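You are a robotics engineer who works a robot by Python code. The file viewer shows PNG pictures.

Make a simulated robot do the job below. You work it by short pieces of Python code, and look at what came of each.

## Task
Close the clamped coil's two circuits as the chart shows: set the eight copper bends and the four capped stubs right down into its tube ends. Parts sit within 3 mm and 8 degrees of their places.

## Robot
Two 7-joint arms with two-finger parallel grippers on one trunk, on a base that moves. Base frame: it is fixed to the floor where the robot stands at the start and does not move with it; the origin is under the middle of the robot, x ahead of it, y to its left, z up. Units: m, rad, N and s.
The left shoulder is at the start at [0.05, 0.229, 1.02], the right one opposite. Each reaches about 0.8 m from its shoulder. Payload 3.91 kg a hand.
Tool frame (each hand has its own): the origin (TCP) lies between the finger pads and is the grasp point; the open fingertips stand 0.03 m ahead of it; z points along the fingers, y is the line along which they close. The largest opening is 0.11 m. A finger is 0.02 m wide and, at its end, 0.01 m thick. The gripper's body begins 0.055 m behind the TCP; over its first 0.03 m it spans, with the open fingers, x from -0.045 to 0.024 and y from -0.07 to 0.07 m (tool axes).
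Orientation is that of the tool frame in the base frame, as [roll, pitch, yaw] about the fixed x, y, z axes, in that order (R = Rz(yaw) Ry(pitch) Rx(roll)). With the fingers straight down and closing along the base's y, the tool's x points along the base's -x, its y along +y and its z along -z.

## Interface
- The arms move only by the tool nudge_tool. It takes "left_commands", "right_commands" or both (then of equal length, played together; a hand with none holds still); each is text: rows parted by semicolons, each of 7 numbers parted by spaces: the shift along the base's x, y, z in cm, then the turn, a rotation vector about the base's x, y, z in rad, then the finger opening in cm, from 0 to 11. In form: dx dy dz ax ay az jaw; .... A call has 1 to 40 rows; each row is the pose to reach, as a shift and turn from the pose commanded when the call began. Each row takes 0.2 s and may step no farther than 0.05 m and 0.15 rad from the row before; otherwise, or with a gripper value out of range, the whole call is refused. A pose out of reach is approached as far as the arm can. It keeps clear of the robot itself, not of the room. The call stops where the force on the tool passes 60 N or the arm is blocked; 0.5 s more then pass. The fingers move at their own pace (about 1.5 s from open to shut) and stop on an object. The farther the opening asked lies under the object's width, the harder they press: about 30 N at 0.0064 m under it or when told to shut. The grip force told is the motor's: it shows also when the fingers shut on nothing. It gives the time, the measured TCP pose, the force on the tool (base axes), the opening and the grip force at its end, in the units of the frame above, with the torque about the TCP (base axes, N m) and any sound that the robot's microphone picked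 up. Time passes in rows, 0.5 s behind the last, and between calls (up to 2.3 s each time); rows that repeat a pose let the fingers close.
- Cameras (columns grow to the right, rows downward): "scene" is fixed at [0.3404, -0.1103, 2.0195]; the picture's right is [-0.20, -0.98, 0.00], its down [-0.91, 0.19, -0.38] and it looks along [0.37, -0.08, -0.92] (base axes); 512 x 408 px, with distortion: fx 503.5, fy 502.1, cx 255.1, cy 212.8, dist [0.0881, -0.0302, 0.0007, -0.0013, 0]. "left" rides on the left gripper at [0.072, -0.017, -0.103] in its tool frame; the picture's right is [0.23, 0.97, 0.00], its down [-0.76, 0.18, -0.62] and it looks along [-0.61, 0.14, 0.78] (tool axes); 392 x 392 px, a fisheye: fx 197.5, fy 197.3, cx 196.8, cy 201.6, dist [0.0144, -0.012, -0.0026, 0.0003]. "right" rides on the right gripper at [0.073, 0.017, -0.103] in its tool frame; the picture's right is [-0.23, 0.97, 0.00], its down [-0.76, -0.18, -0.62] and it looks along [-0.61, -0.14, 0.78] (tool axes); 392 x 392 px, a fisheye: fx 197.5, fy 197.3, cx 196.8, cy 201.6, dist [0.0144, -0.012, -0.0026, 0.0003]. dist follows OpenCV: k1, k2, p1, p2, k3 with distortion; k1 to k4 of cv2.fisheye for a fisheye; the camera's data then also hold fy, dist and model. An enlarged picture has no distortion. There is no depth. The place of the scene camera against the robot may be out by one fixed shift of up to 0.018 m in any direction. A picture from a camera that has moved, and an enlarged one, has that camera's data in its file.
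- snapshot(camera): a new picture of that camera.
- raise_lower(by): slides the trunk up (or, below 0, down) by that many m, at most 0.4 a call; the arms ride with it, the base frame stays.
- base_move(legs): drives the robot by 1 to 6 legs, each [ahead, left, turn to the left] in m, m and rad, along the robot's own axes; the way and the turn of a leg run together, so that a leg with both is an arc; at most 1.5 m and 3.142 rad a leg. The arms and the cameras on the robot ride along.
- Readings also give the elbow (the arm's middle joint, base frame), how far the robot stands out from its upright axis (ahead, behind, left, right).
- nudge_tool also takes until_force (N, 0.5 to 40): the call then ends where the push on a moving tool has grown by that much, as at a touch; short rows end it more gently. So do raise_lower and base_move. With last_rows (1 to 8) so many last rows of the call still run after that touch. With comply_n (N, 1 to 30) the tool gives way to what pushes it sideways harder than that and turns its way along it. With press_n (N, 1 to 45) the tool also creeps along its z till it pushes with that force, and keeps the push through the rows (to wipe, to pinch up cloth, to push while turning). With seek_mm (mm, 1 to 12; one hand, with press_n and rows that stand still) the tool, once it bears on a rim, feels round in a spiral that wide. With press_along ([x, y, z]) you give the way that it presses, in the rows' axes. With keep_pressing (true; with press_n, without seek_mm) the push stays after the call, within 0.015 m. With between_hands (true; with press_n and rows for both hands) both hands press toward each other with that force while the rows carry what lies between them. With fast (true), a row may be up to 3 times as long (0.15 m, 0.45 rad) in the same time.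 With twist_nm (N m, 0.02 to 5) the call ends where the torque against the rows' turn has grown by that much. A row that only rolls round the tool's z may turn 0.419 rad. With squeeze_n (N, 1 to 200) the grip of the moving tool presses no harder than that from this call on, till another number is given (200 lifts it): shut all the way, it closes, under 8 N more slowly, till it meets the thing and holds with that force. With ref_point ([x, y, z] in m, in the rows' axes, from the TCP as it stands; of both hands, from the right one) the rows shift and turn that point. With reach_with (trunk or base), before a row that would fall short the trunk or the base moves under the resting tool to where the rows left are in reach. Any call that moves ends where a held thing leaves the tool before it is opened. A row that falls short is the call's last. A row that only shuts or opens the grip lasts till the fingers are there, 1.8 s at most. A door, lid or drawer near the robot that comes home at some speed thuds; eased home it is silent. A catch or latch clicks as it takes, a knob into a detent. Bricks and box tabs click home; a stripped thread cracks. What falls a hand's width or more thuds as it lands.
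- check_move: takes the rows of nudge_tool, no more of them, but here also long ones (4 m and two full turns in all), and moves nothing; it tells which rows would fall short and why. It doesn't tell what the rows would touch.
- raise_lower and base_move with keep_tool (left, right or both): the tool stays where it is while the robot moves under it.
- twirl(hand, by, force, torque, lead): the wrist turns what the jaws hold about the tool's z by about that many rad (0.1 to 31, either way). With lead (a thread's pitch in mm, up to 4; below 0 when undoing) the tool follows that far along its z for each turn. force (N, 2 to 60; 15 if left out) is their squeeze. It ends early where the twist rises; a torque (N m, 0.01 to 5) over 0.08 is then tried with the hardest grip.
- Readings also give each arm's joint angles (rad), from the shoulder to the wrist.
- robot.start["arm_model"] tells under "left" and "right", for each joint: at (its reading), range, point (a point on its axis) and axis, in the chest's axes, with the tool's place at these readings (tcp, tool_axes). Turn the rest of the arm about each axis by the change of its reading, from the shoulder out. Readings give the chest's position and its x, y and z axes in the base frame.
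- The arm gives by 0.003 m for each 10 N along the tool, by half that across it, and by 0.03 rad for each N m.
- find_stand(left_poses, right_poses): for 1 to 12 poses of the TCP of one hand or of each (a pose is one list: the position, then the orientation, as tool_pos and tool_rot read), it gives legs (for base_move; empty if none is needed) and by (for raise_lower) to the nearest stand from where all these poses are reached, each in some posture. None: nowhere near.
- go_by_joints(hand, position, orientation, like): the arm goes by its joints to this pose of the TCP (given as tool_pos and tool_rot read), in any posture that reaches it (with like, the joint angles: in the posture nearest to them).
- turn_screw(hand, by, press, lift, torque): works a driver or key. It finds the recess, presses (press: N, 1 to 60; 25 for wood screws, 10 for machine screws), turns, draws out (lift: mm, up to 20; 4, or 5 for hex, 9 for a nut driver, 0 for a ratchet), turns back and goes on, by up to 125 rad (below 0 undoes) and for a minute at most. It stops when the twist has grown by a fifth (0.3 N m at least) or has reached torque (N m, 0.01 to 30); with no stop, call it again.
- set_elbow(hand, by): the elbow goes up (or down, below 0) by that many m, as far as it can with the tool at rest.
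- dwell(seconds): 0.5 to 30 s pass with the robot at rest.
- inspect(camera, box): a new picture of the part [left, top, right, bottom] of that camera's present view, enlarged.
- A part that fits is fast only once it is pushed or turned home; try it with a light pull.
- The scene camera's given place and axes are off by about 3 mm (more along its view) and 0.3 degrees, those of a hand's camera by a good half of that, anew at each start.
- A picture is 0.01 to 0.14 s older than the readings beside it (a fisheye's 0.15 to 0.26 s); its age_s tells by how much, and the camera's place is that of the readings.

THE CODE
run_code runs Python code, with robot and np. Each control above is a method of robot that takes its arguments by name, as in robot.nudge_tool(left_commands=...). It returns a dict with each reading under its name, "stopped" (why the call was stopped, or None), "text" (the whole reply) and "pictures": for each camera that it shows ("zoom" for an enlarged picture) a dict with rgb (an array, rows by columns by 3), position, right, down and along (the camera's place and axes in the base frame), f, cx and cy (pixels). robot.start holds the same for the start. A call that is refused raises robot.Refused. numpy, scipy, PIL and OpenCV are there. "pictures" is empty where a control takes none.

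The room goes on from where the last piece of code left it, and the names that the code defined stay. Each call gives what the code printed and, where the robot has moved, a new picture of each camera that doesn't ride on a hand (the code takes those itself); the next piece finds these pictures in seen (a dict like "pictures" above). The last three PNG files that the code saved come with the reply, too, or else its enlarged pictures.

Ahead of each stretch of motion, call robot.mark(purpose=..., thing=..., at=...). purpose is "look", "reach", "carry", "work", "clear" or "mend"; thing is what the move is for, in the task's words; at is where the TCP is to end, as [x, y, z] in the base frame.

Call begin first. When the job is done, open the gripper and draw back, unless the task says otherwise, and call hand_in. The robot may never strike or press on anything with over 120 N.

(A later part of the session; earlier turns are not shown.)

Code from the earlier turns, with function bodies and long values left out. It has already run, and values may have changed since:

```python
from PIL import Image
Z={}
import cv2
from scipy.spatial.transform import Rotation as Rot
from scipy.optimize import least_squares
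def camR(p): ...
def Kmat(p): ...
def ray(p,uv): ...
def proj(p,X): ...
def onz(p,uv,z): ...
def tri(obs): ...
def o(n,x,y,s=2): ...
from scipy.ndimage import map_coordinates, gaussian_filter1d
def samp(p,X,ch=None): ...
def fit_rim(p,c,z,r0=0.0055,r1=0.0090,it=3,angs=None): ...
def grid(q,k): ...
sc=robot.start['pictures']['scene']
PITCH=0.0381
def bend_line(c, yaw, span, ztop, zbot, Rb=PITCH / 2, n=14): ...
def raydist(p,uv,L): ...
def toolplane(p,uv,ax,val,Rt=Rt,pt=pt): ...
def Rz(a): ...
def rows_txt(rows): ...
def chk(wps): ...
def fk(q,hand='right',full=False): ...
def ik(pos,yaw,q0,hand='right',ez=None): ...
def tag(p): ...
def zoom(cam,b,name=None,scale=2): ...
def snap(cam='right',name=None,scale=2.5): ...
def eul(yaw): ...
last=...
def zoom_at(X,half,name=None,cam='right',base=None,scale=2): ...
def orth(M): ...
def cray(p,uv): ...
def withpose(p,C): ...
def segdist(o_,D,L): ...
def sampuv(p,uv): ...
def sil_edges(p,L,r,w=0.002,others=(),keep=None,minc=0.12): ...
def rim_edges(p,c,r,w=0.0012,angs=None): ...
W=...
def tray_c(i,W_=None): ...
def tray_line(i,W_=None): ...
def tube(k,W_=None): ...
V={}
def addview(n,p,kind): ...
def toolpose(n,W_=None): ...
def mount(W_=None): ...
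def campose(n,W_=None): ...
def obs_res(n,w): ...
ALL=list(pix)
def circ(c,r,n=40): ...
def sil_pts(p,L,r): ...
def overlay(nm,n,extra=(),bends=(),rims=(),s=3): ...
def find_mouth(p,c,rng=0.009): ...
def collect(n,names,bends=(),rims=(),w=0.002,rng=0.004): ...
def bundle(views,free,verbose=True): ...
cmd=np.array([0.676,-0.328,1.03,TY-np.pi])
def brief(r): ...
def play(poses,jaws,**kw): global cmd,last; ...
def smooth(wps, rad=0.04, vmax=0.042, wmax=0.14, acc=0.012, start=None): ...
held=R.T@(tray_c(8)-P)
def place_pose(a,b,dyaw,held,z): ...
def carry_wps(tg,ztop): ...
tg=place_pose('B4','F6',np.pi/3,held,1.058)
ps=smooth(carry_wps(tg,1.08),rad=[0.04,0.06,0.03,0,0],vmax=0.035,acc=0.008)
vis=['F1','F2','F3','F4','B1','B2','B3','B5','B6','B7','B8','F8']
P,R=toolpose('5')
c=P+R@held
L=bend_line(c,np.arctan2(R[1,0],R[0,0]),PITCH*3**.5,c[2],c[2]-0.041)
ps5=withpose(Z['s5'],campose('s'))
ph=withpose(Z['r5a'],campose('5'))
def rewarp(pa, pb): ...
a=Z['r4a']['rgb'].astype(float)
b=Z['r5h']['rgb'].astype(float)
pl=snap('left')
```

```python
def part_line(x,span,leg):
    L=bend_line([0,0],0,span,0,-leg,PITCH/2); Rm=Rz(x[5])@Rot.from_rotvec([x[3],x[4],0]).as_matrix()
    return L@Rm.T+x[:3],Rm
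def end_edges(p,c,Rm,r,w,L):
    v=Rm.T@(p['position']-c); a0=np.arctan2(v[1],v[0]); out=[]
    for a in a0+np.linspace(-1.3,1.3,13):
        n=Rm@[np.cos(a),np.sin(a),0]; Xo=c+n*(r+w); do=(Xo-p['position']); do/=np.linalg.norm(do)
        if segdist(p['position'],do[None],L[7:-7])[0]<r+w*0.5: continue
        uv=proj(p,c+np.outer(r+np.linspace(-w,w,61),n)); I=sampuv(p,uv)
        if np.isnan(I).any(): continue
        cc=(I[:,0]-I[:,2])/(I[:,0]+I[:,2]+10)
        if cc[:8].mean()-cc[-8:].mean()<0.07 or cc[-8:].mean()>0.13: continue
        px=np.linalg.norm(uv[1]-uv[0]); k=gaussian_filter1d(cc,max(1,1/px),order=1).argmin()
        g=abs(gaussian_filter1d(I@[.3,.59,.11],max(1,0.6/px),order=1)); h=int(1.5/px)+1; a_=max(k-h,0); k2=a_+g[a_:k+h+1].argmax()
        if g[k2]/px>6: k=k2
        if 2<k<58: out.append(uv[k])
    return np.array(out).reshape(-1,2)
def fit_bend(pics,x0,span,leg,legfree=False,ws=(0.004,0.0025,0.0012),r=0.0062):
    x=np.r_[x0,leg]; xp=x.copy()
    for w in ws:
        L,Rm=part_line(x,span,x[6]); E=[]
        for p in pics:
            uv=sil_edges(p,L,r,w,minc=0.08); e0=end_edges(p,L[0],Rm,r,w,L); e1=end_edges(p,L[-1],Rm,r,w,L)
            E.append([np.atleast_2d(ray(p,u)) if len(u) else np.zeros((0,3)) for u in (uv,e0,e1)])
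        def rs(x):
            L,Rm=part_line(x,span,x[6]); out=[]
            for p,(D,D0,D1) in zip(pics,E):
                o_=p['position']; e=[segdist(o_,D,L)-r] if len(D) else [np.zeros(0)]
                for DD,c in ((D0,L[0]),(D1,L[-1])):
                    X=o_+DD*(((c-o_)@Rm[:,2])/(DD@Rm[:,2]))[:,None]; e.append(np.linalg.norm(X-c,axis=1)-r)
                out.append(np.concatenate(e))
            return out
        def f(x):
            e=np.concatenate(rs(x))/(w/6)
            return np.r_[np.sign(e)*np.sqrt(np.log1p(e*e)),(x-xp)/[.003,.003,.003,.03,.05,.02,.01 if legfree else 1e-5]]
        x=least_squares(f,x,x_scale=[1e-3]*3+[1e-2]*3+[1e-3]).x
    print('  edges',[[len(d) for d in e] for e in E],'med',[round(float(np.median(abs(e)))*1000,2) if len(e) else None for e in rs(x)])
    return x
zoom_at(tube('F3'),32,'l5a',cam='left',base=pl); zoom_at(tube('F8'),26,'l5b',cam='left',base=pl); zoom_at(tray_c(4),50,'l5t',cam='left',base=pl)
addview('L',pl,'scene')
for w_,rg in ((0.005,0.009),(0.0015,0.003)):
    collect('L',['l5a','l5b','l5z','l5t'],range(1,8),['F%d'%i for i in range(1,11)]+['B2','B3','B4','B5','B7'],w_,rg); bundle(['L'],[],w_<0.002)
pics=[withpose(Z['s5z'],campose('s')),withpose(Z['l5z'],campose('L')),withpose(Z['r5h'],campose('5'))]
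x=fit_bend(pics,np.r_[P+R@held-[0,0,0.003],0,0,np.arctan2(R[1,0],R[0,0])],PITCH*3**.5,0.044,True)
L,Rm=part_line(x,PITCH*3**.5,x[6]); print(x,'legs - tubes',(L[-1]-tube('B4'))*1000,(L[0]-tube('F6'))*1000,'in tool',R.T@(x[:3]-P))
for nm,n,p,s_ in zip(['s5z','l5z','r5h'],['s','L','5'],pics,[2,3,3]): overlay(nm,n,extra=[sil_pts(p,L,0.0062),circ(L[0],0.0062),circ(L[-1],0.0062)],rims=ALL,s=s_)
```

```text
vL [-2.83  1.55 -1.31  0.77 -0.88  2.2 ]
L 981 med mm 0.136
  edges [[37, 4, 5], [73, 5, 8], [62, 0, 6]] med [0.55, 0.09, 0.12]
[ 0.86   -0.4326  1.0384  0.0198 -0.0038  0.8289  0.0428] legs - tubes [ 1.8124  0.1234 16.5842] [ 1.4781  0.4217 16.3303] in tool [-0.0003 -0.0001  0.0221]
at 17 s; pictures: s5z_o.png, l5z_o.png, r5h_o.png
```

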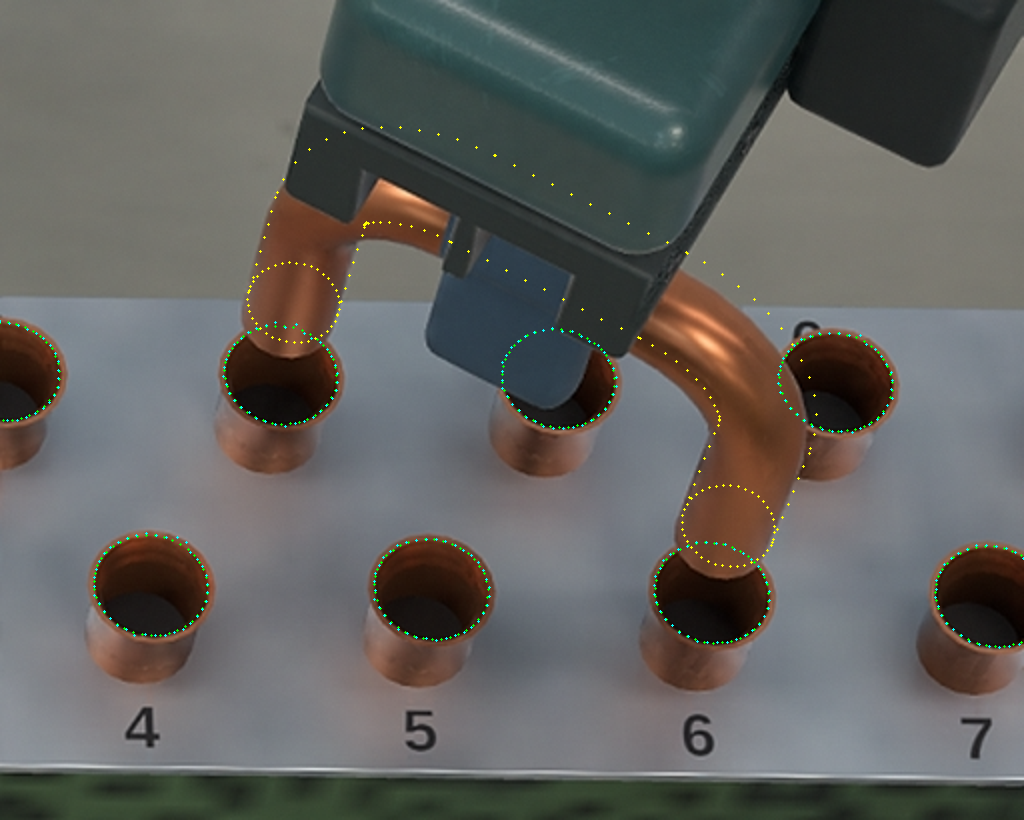

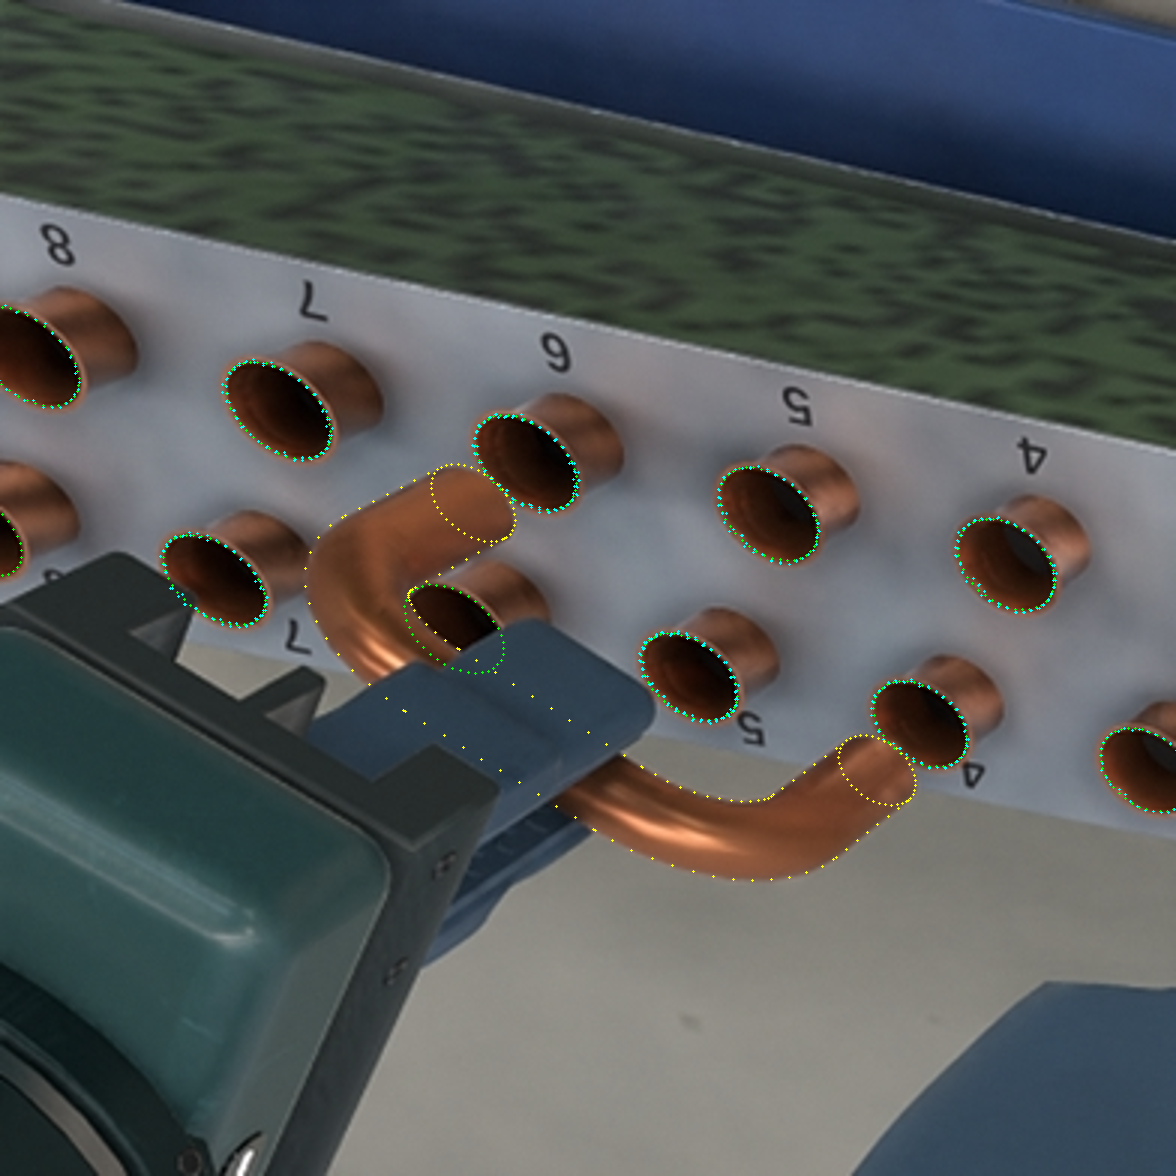

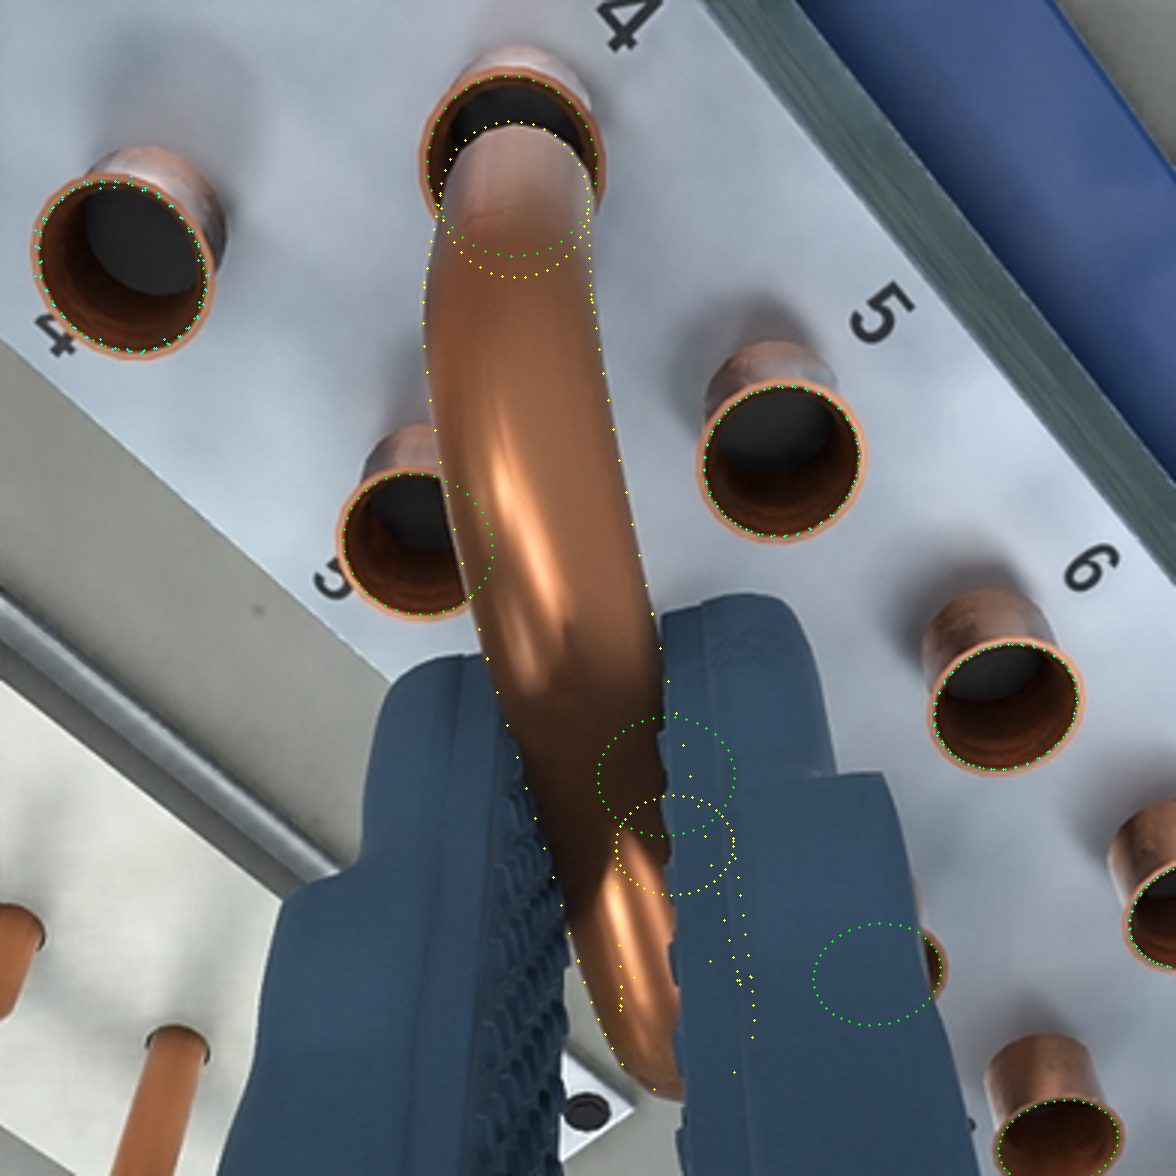

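```python
LEG=0.0428
tg=cmd+[-0.001,-0.0003,-0.009,0.004]
play([cmd+(tg-cmd)*t for t in (0.5,0.85,0.98,1)],0)
def register_all(center,vis_r,vis_l,tb,tagn):
    pr=snap('right','r'+tagn); pl=snap('left'); addview('R',pr,'hand'); V['R']['loose']=2; vl=W['vL'].copy(); addview('L',pl,'scene'); W['vL']=vl
    nr=[]
    for i,b in enumerate([[50,25,150,125],[105,65,195,155],[195,110,295,210],[150,10,250,110],[210,40,310,140],[70,130,170,230]]): zoom('right',b,'R%d'%i); nr.append('R%d'%i)
    zoom('right',[140,105,250,215],'Rh')
    zoom_at(tube('F3'),32,'La',cam='left',base=pl); zoom_at(tube('F8'),26,'Lb',cam='left',base=pl); zoom_at(tray_c(4),50,'Lt',cam='left',base=pl); zoom_at(center,22,'Lz',cam='left',base=pl)
    zoom_at(center,24,'Sz',cam='scene',base=withpose(sc,campose('s')))
    for w_,rg in ((0.003,0.005),(0.0015,0.002)):
        collect('R',nr,(),vis_r,w_,rg); bundle(['R'],[],w_<0.002)
        collect('L',['La','Lb','Lz','Lt'],tb,vis_l,w_,rg); bundle(['L'],[],w_<0.002)
    return [withpose(Z['Sz'],campose('s')),withpose(Z['Lz'],campose('L')),withpose(Z['Rh'],campose('R'))]
def measure_bend(a,b,free,tb,held=np.array([0,0,0.021]),vis_l=None,show=True):
    span=np.linalg.norm(tube(a)-tube(b)); c=(tube(a)+tube(b))/2+[0,0,0.02]
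    pics=register_all(c,free,vis_l or free,tb,'x'); P,R=toolpose('R')
    x=fit_bend(pics,np.r_[P+R@held,0,0,np.arctan2(R[1,0],R[0,0])],span,LEG)
    L,Rm=part_line(x,span,x[6]); print('tool',P,'cmd',cmd,'\npart',x,'\nlegs - tubes',a,(L[-1]-tube(a))*1000,b,(L[0]-tube(b))*1000,'in tool',R.T@(x[:3]-P))
    if show:
        for nm,n,p,s_ in zip(['Sz','Lz','Rh'],['s','L','R'],pics,[2,2,2]): overlay(nm,n,extra=[sil_pts(p,L,0.0062),circ(L[0],0.0062),circ(L[-1],0.0062)],rims=ALL,s=s_)
    return x,L
free=[k for k in ALL if k not in('B4','F6')]
x,L=measure_bend('B4','F6',vis,range(1,8),vis_l=['F1','F2','F3','F4','F5','F7','F8','F9','F10','B2','B3'])
```

```text
t 18.4 pos [0.858, -0.4336, 1.0497] rot [3.141, -0.001, 0.832] F [-0.1, -0.4, -0.1] T [-0.05, 0.02, 0.01] w 0.0106 g 30.2 q [1.484, 0.801, -1.342, 1.445, -1.653, 1.724, -0.421] stop None
  > right joints allow a turn about the tool's z of: [3.316, -2.443]
vR [ 0.27  0.51 -2.15  0.64 -0.6   1.17]
R 468 med mm 0.053
vL [-3.17  1.88 -1.44  0.31 -1.04  2.  ]
L 623 med mm 0.16
  edges [[56, 0, 1], [83, 0, 0], [59, 0, 7]] med [0.1, 0.08, 0.08]
tool [ 0.8583 -0.4332  1.0474] cmd [ 0.8575 -0.4331  1.049  -2.306 ] 
part [ 0.8583 -0.4333  1.0258  0.0159  0.0017  0.8294  0.0428] 
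legs - tubes B4 [ 0.0875 -0.8     3.7653] F6 [-0.2147 -0.525   3.8794] in tool [-0.0001 -0.      0.0216]
at 18 s; pictures: scene, Sz_o.png, Lz_o.png, Rh_o.png
```

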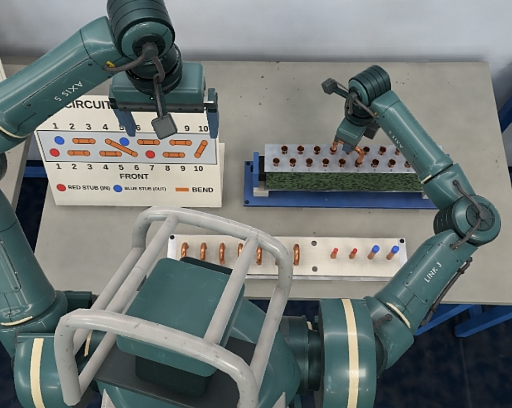

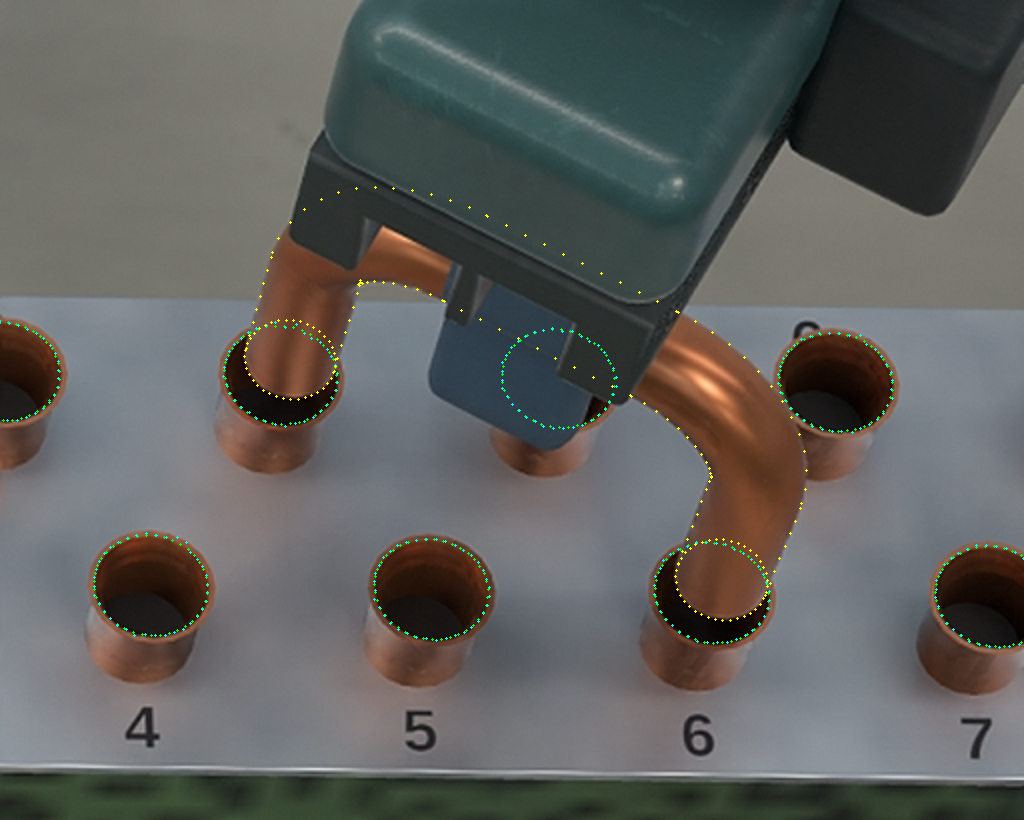

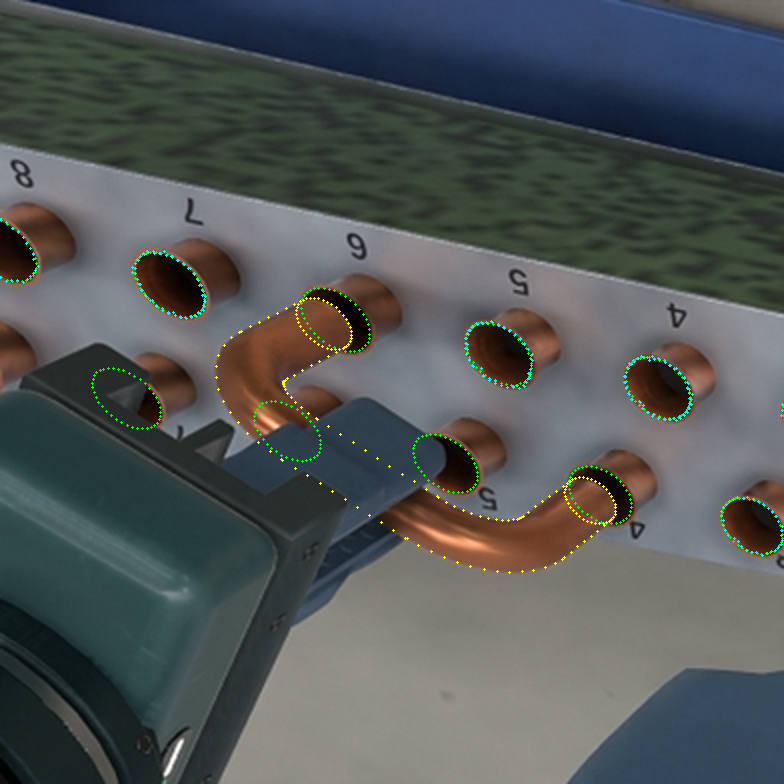

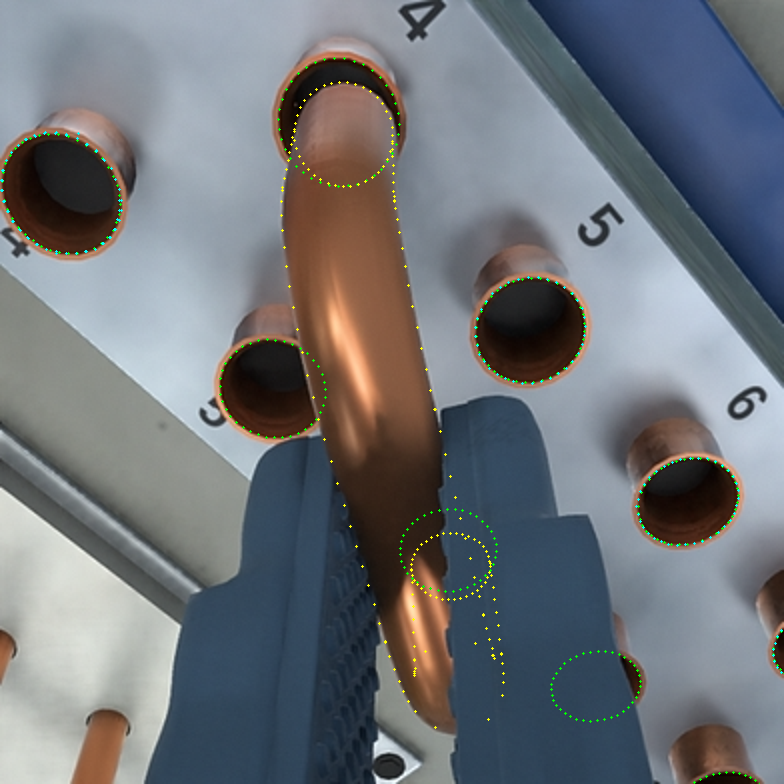

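```python
p=withpose(Z['r5c'],campose('5'))
for dz in (0.010,0.012,0.014,0.016):
    print(dz,[round(np.linalg.norm((onz(p,o('r5c',u,v,3)[1],tube(k)[2]-dz)-tube(k))[:2])*1000,2) for k,u,v in [('B3',752,460),('B3',835,566),('F3',354,580),('F3',400,658),('F4',740,970),('B2',365,80)]])
e=(L[0]+L[-1]-tube('B4')-tube('F6'))/2
s0=cmd.copy(); a=s0-[e[0],e[1],0,0]
robot.mark(purpose='work',thing='long copper bend',at=[a[0],a[1],a[2]-0.017])
play([a-[0,0,d,0] for d in (0.002,0.005,0.008,0.011,0.014,0.016,0.018,0.020,0.022,0.024)],0,until_force=15)
x,L=measure_bend('B4','F6',vis,range(1,8),vis_l=['F1','F2','F3','F4','F5','F7','F8','F9','F10','B2','B3'])
```

```text
0.01 [np.float64(5.86), np.float64(6.22), np.float64(5.13), np.float64(5.12), np.float64(4.64), np.float64(5.71)]
0.012 [np.float64(6.23), np.float64(6.46), np.float64(5.83), np.float64(5.8), np.float64(5.42), np.float64(6.35)]
0.014 [np.float64(6.61), np.float64(6.72), np.float64(6.56), np.float64(6.52), np.float64(6.2), np.float64(6.99)]
0.016 [np.float64(6.99), np.float64(7.0), np.float64(7.31), np.float64(7.26), np.float64(6.98), np.float64(7.64)]
t 20.6 pos [0.8571, -0.4324, 1.0303] rot [3.134, 0.0, 0.837] F [-1.7, -0.5, 11.4] T [-0.11, 0.14, 0.02] w 0.0106 g 30.2 q [1.45, 0.803, -1.353, 1.452, -1.674, 1.688, -0.426] stop None
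  > right joints allow a turn about the tool's z of: [3.316, -2.443]
vR [-0.22 -0.48 -1.14  0.12 -0.46 -0.48]
R 430 med mm 0.045
vL [-0.24  2.03 -1.3   0.05  0.81  2.3 ]
L 622 med mm 0.179
  edges [[47, 13, 11], [74, 13, 13], [50, 0, 11]] med [0.12, 0.18, 0.13]
tool [ 0.8583 -0.4315  1.0294] cmd [ 0.8576 -0.4325  1.025  -2.306 ] 
part [ 0.8581 -0.432   1.0077  0.0377  0.0007  0.8363  0.0428] 
legs - tubes B4 [ -0.9376   1.2378 -14.3184] F6 [ -0.9043   1.2077 -14.2728] in tool [-0.0005  0.      0.0217]
at 21 s; pictures: scene, Sz_o.png, Lz_o.png, Rh_o.png
```

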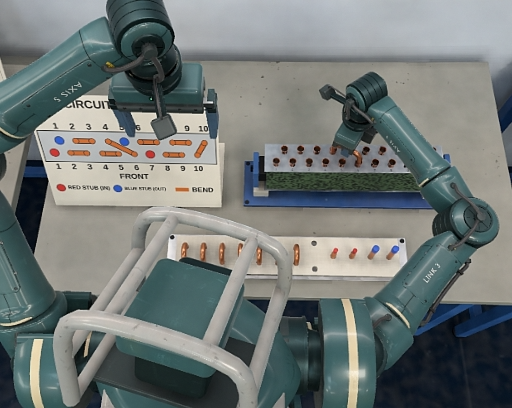

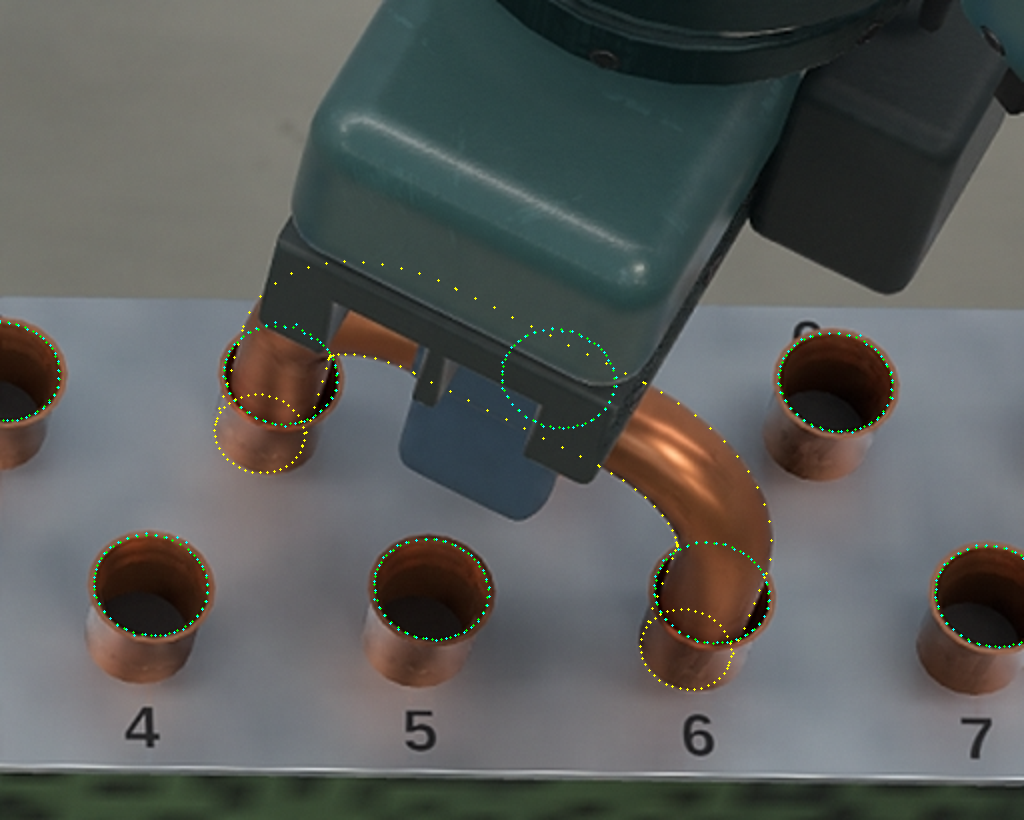

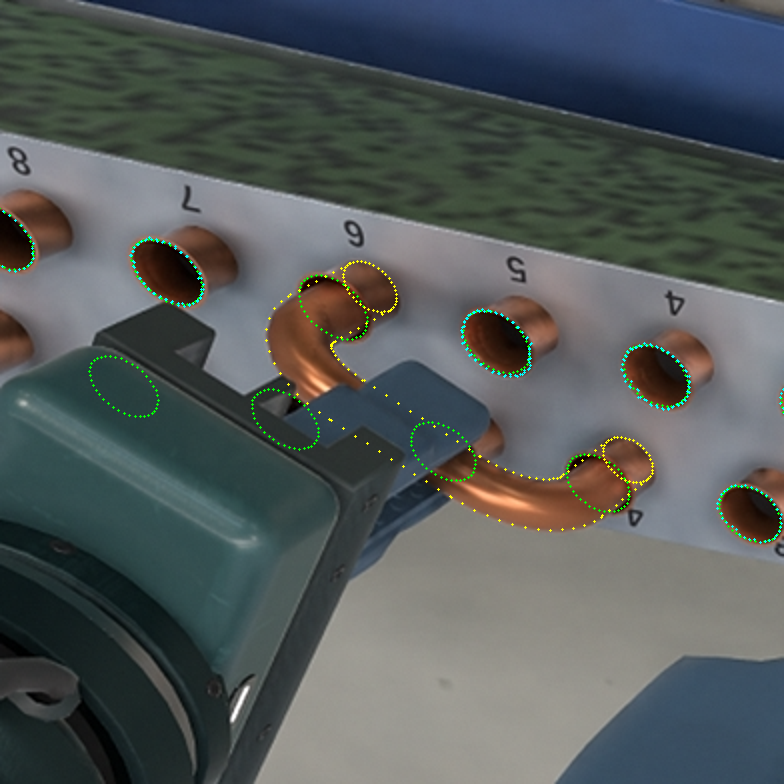

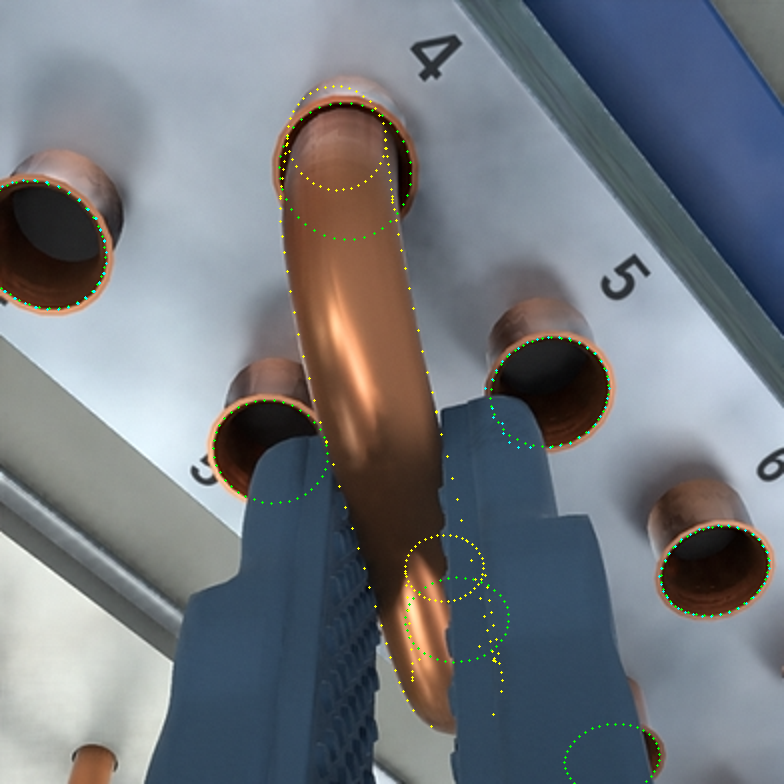

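```python
b=cmd.copy()
play([b-[0,0,d,0] for d in (0.002,0.004,0.004)],0,until_force=15)
play([b+[0,0,d,0] for d in (0.001,0.005,0.007,0.008,0.008)],0)
def fit_bend(pics,x0,span,leg,legfree=False,ws=(0.004,0.0025,0.0012),r=0.0062):
    x=np.r_[x0,leg]; xp=x.copy(); zr=W['coil'][2]
    for w in ws:
        L,Rm=part_line(x,span,x[6]); E=[]
        for p in pics:
            uv=sil_edges(p,L,r,w,minc=0.08,keep=L[:,2]>zr+0.003)
            e0,e1=[end_edges(p,c,Rm,r,w,L) if c[2]>zr+0.001 else [] for c in (L[0],L[-1])]
            E.append([np.atleast_2d(ray(p,u)) if len(u) else np.zeros((0,3)) for u in (uv,e0,e1)])
        def rs(x):
            L,Rm=part_line(x,span,x[6]); out=[]
            for p,(D,D0,D1) in zip(pics,E):
                o_=p['position']; e=[segdist(o_,D,L)-r] if len(D) else [np.zeros(0)]
                for DD,c in ((D0,L[0]),(D1,L[-1])):
                    X=o_+DD*(((c-o_)@Rm[:,2])/(DD@Rm[:,2]))[:,None]; e.append(np.linalg.norm(X-c,axis=1)-r)
                out.append(np.concatenate(e))
            return out
        def f(x):
            e=np.concatenate(rs(x))/(w/6)
            return np.r_[np.sign(e)*np.sqrt(np.log1p(e*e)),(x-xp)/[.003,.003,.003,.03,.05,.02,.01 if legfree else 1e-5]]
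        x=least_squares(f,x,x_scale=[1e-3]*3+[1e-2]*3+[1e-3]).x
    print('  edges',[[len(d) for d in e] for e in E],'med',[round(float(np.median(abs(e)))*1000,2) if len(e) else None for e in rs(x)])
    return x
x,L=measure_bend('B4','F6',vis,range(1,8),vis_l=['F1','F2','F3','F4','F5','F7','F8','F9','F10','B2','B3'],show=False)
```

```text
t 21.4 pos [0.8571, -0.4324, 1.0302] rot [3.134, -0.003, 0.839] F [-2.9, -1.7, 15.8] T [-0.13, 0.13, 0.03] w 0.0106 g 30.1 q [1.45, 0.805, -1.353, 1.452, -1.676, 1.686, -0.426] stop None
  > right joints allow a turn about the tool's z of: [3.316, -2.443]
t 22.5 pos [0.8573, -0.4329, 1.0334] rot [3.14, -0.002, 0.839] F [-1.5, 0.2, -0.9] T [-0.02, 0.02, 0.02] w 0.0106 g 30.2 q [1.456, 0.803, -1.349, 1.45, -1.669, 1.696, -0.428] stop None
  > right joints allow a turn about the tool's z of: [3.316, -2.443]
vR [ 0.23  0.65 -2.22  1.45  0.07 -0.88]
R 430 med mm 0.045
vL [-2.41  2.4  -2.    1.12 -1.59  1.  ]
L 621 med mm 0.157
  edges [[40, 0, 0], [61, 0, 0], [46, 0, 0]] med [0.21, 0.12, 0.1]
tool [ 0.8587 -0.432   1.0302] cmd [ 0.8576 -0.4325  1.033  -2.306 ] 
part [ 0.8586 -0.4322  1.009   0.011   0.0096  0.8431  0.0428] 
legs - tubes B4 [ -0.0105   0.1294 -13.2846] F6 [  0.3614  -0.2002 -12.6487] in tool [-0.0003  0.0001  0.0211]
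at 23 s; pictures: scene, Lt.png, Lz.png, Sz.png
```

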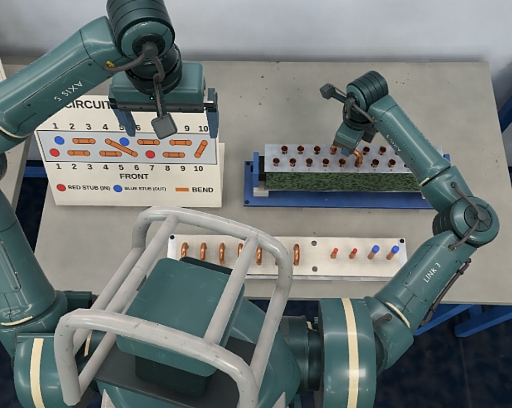

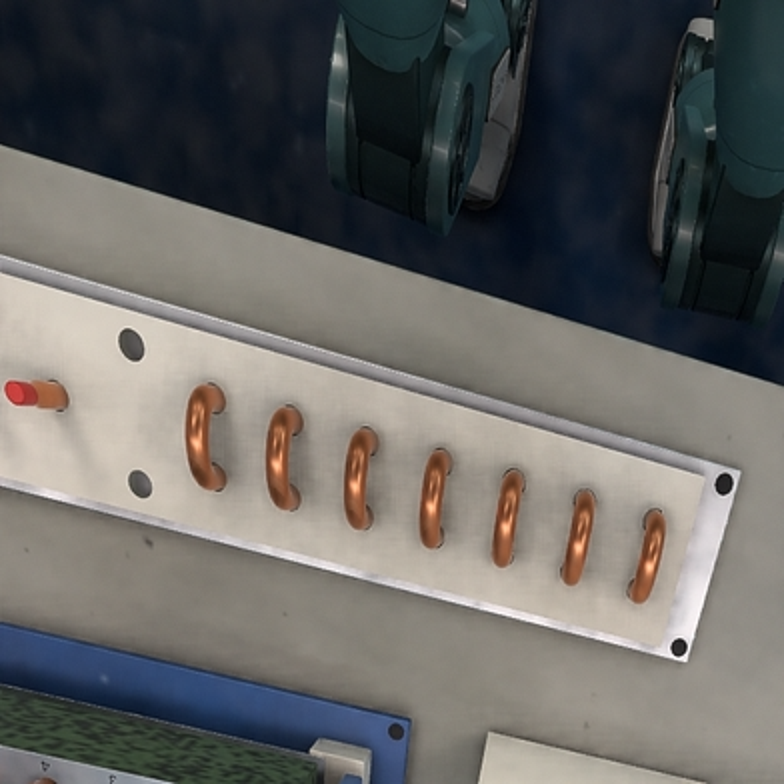

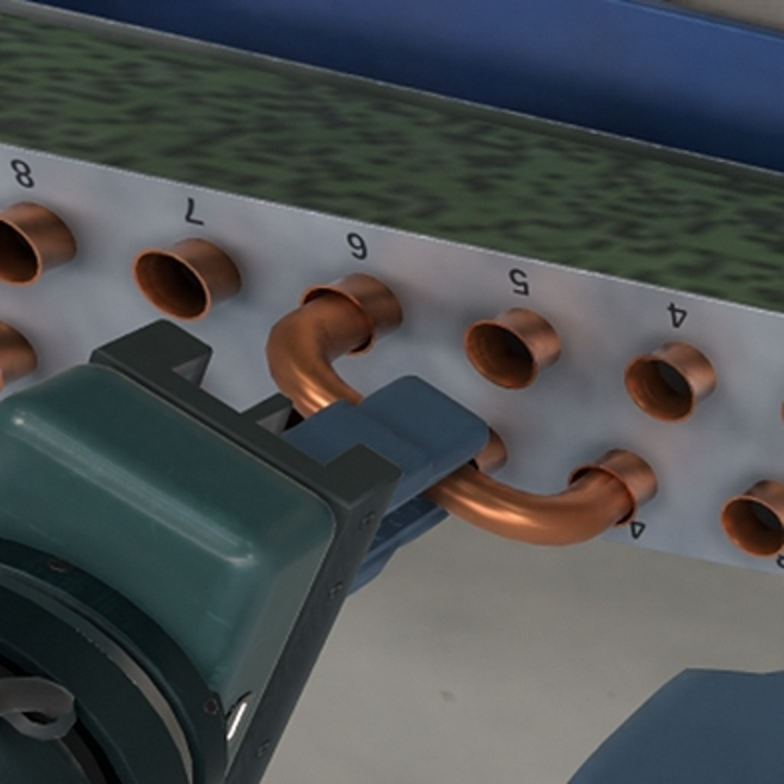

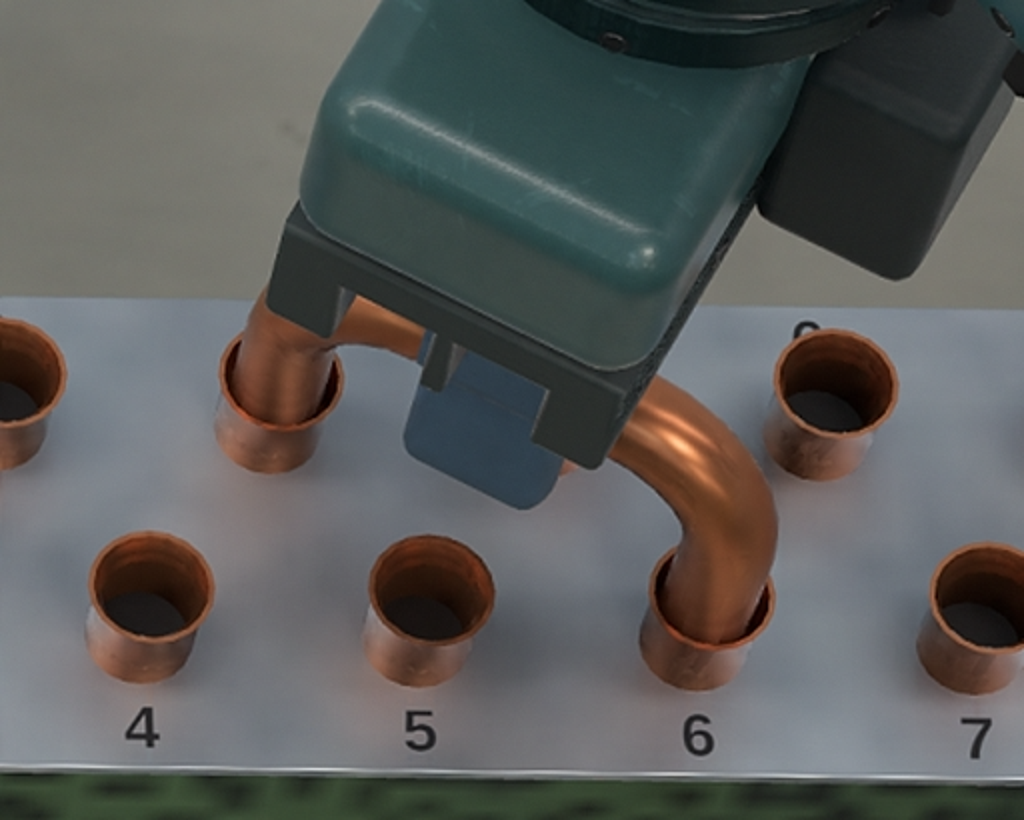

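```python
robot.mark(purpose='work',thing='long copper bend',at=[b[0],b[1],1.030])
play([np.r_[b[:2],z_,b[3]] for z_ in (1.030,1.028,1.027)],0)
OFF=np.array([0.001,0,-0.0013])
def tail(ps,start=None):
    a=ps[-2]; e=ps[-1]
    return np.vstack([ps[:-1],a+(e-a)*0.85,e])
def release_and_reach(i,thing,prev,zg,jaw_rel=2.3,jaw=3.0,zup=1.085,dx=0.0):
    s=cmd.copy()
    robot.mark(purpose='clear',thing=prev,at=[s[0],s[1],zup])
    play([s+[0,0,d,0] for d in (0.001,0.002)],jaw_rel)
    if last['right_gripper_width']<jaw_rel/100-0.002: play([cmd],jaw_rel)
    yaw=W['tray'][3]-np.pi
    g=np.r_[tray_c(i)+[0,0,zg]-OFF+Rz(W['tray'][3])@[dx,0,0],yaw]
    up=s.copy(); up[2]=zup; mid=s+(g-s)*0.55; mid[2]=zup-0.015; mid[3]=s[3]+(g[3]-s[3])*0.5; ab=g+[0,0,0.07,0]
    ps=tail(smooth([up,mid,ab,g],rad=[0.025,0.08,0.035,0,0],vmax=0.04,acc=0.008))
    jw=[jaw_rel if k<4 else jaw for k in range(len(ps))]
    rows=[[*((p[:3]-cmd[:3])*100),0,0,p[3]-cmd[3],j] for p,j in zip(ps,jw)]
    t=robot.check_move(right_commands=rows_txt(rows))['text']; print(len(ps),t)
    assert 'short' not in t
    robot.mark(purpose='reach',thing=thing,at=g[:3].tolist())
    play(ps,jw)
def measure_pick(i,tb):
    pr=snap('right','rx'); addview('R',pr,'hand'); V['R']['loose']=2
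    zoom('right',[140,105,250,215],'Rh');zoom('right',[80,135,165,220],'R1');zoom('right',[25,160,95,230],'R2')
    for w_ in (0.003,0.0012):
        collect('R',['Rh','R1','R2'],tb,(),w_); bundle(['R'],[],w_<0.002)
    P,R=toolpose('R'); h=R.T@(tray_c(i)-P); print('tool',P,Rot.from_matrix(R).as_euler('xyz'),'tool-cmd',(P-cmd[:3])*1000,'bend in tool',h*1000)
    overlay('Rh','R',bends=[i],s=2); return P,R,h
release_and_reach(7,'copper bend for front 10 to back 10','long copper bend',0.019)
P,R,h=measure_pick(7,range(2,8))
```

```text
t 23.3 pos [0.8574, -0.4324, 1.0312] rot [3.137, -0.004, 0.838] F [-0.4, -0.7, 7.3] T [-0.02, 0.04, 0.01] w 0.0106 g 29.7 q [1.45, 0.805, -1.351, 1.452, -1.672, 1.688, -0.428] stop None
  > right joints allow a turn about the tool's z of: [3.316, -2.443]
t 24.6 pos [0.8587, -0.4327, 1.0302] rot [3.139, -0.002, 0.837] F [0.1, 0.2, 0.1] T [-0.02, -0.01, 0.02] w 0.0224 g 0.2 q [1.447, 0.805, -1.351, 1.452, -1.674, 1.686, -0.428] stop None
  > right joints allow a turn about the tool's z of: [3.491, -2.443]
17 every row is in reach
t 28.2 pos [0.6831, -0.2832, 0.8846] rot [3.14, 0.001, -0.215] F [-0.3, 0.5, -0.7] T [0.0, -0.02, 0.03] w 0.0294 g 0.1 q [1.091, 0.881, -1.538, 2.192, -2.016, 1.478, 1.325] stop None
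  > right joints allow a turn about the tool's z of: [1.745, -4.538]
vR [-1.23 -0.04  0.84  0.08  0.21  4.13]
R 118 med mm 0.092
tool [ 0.6831 -0.2823  0.8858] [-3.1408  0.0015 -0.2132] tool-cmd [-0.4274  1.7872  0.5414] bend in tool [ 1.8046  1.4606 20.8376]
at 28 s; pictures: scene, R1.png, R2.png, Rh_o.png
```

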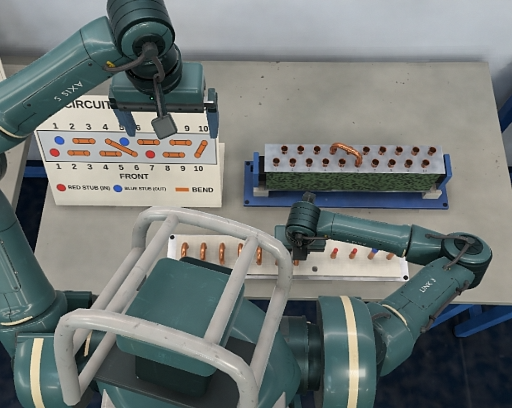

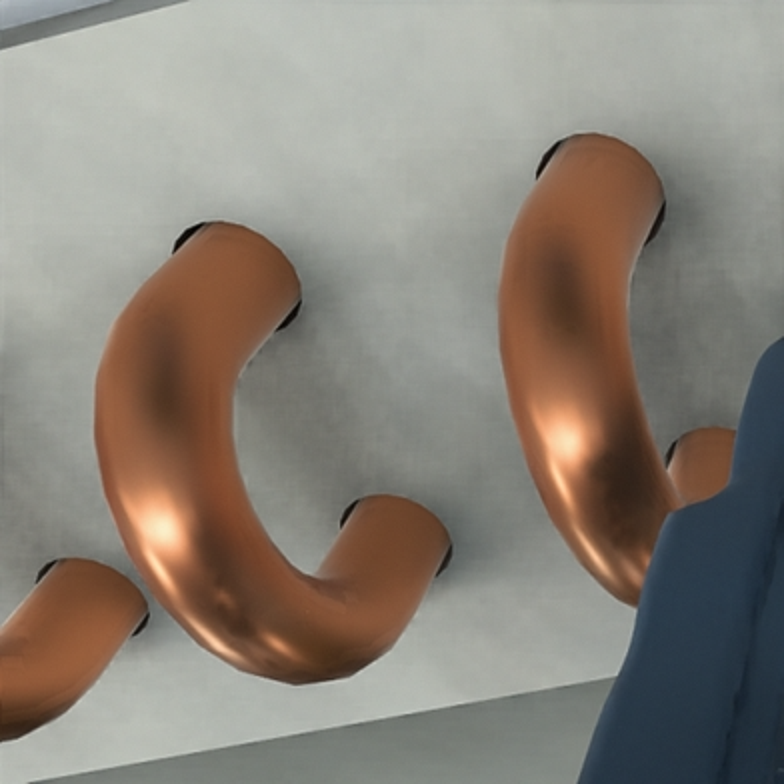

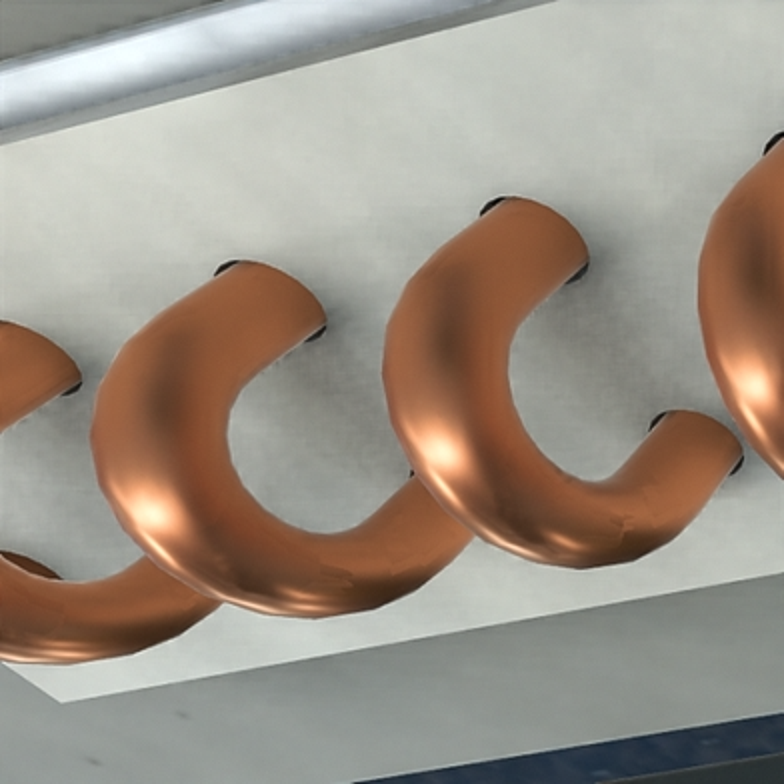

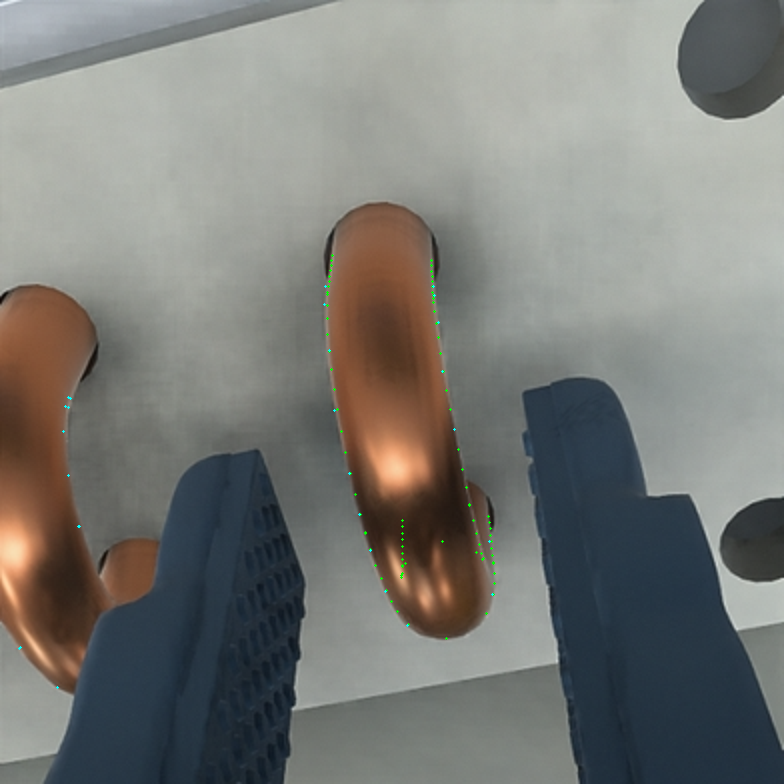

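```python
def grasp(err,k=0.6):
    g=cmd.copy(); g[:3]+=err*k
    r=play([g]*4,[1.8,0,0,0]); 
    assert r['right_gripper_force']>20 and 0.006<r['right_gripper_width']<0.018
    return r
def carry(tg,thing,zend,ztop=1.08):
    s=cmd.copy(); pre=[s+[0,0,d,0] for d in (0.003,0.009)]
    ps=tail(smooth(carry_wps(tg,ztop),rad=[0.04,0.06,0.03,0,0],vmax=0.038,acc=0.007,start=pre[-1]))
    # keep the speed rising out of the tray
    ps=np.vstack([pre,ps[1:]])
    rows=[[*((p[:3]-cmd[:3])*100),0,0,p[3]-cmd[3],0] for p in ps]
    t=robot.check_move(right_commands=rows_txt(rows))['text']; print(len(ps),t); assert 'short' not in t
    robot.mark(purpose='carry',thing=thing,at=[tg[0],tg[1],zend]); return play(ps,0)
grasp(tray_c(7)+[0,0,0.019]-P)
tg=place_pose('B10','F10',-np.pi/6,np.array([0,0,0.02]),1.052); tg[:2]-=OFF[:2]
carry(tg,'copper bend for front 10 to back 10',1.029)
x,L=measure_bend('B10','F10',['B7','B8','B9','F7','F8'],range(1,7),vis_l=['F1','F2','F3','F4','F5','F7','F8','B2','B3','B1'])
```

```text
t 29.2 pos [0.6838, -0.2839, 0.8852] rot [3.14, 0.0, -0.215] F [0.6, 0.5, -0.2] T [0.03, -0.03, 0.01] w 0.0111 g 30.3 q [1.089, 0.883, -1.536, 2.187, -2.016, 1.473, 1.316] stop None
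  > right_mean force: [0.21, 0.22, 0.75]
  > right joints allow a turn about the tool's z of: [1.745, -4.363]
20 every row is in reach
t 33.6 pos [0.8172, -0.6184, 1.0524] rot [3.141, 0.005, -0.734] F [-0.1, 0.3, -0.6] T [-0.02, 0.03, -0.04] w 0.0111 g 30.4 q [1.475, 0.991, -1.286, 1.103, -1.707, 1.733, 0.609] stop None
  > right joints allow a turn about the tool's z of: [2.269, -3.491]
vR [ 0.88  0.98 -1.94 -1.94 -0.67  0.03]
R 144 med mm 0.065
vL [-1.96  2.97 -1.92  0.54 -1.35  1.17]
L 495 med mm 0.169
  edges [[43, 2, 3], [50, 6, 6], [47, 0, 7]] med [0.09, 0.09, 0.29]
tool [ 0.8185 -0.6183  1.0507] cmd [ 0.8168 -0.6184  1.052  -3.8768] 
part [ 0.818  -0.618   1.0339 -0.0011  0.0122 -0.7334  0.0428] 
legs - tubes B10 [-0.229   0.8099 11.6656] F10 [-0.2723  0.7577 12.1306] in tool [-0.0006  0.      0.0168]
at 34 s; pictures: scene, Sz_o.png, Lz_o.png, Rh_o.png
```

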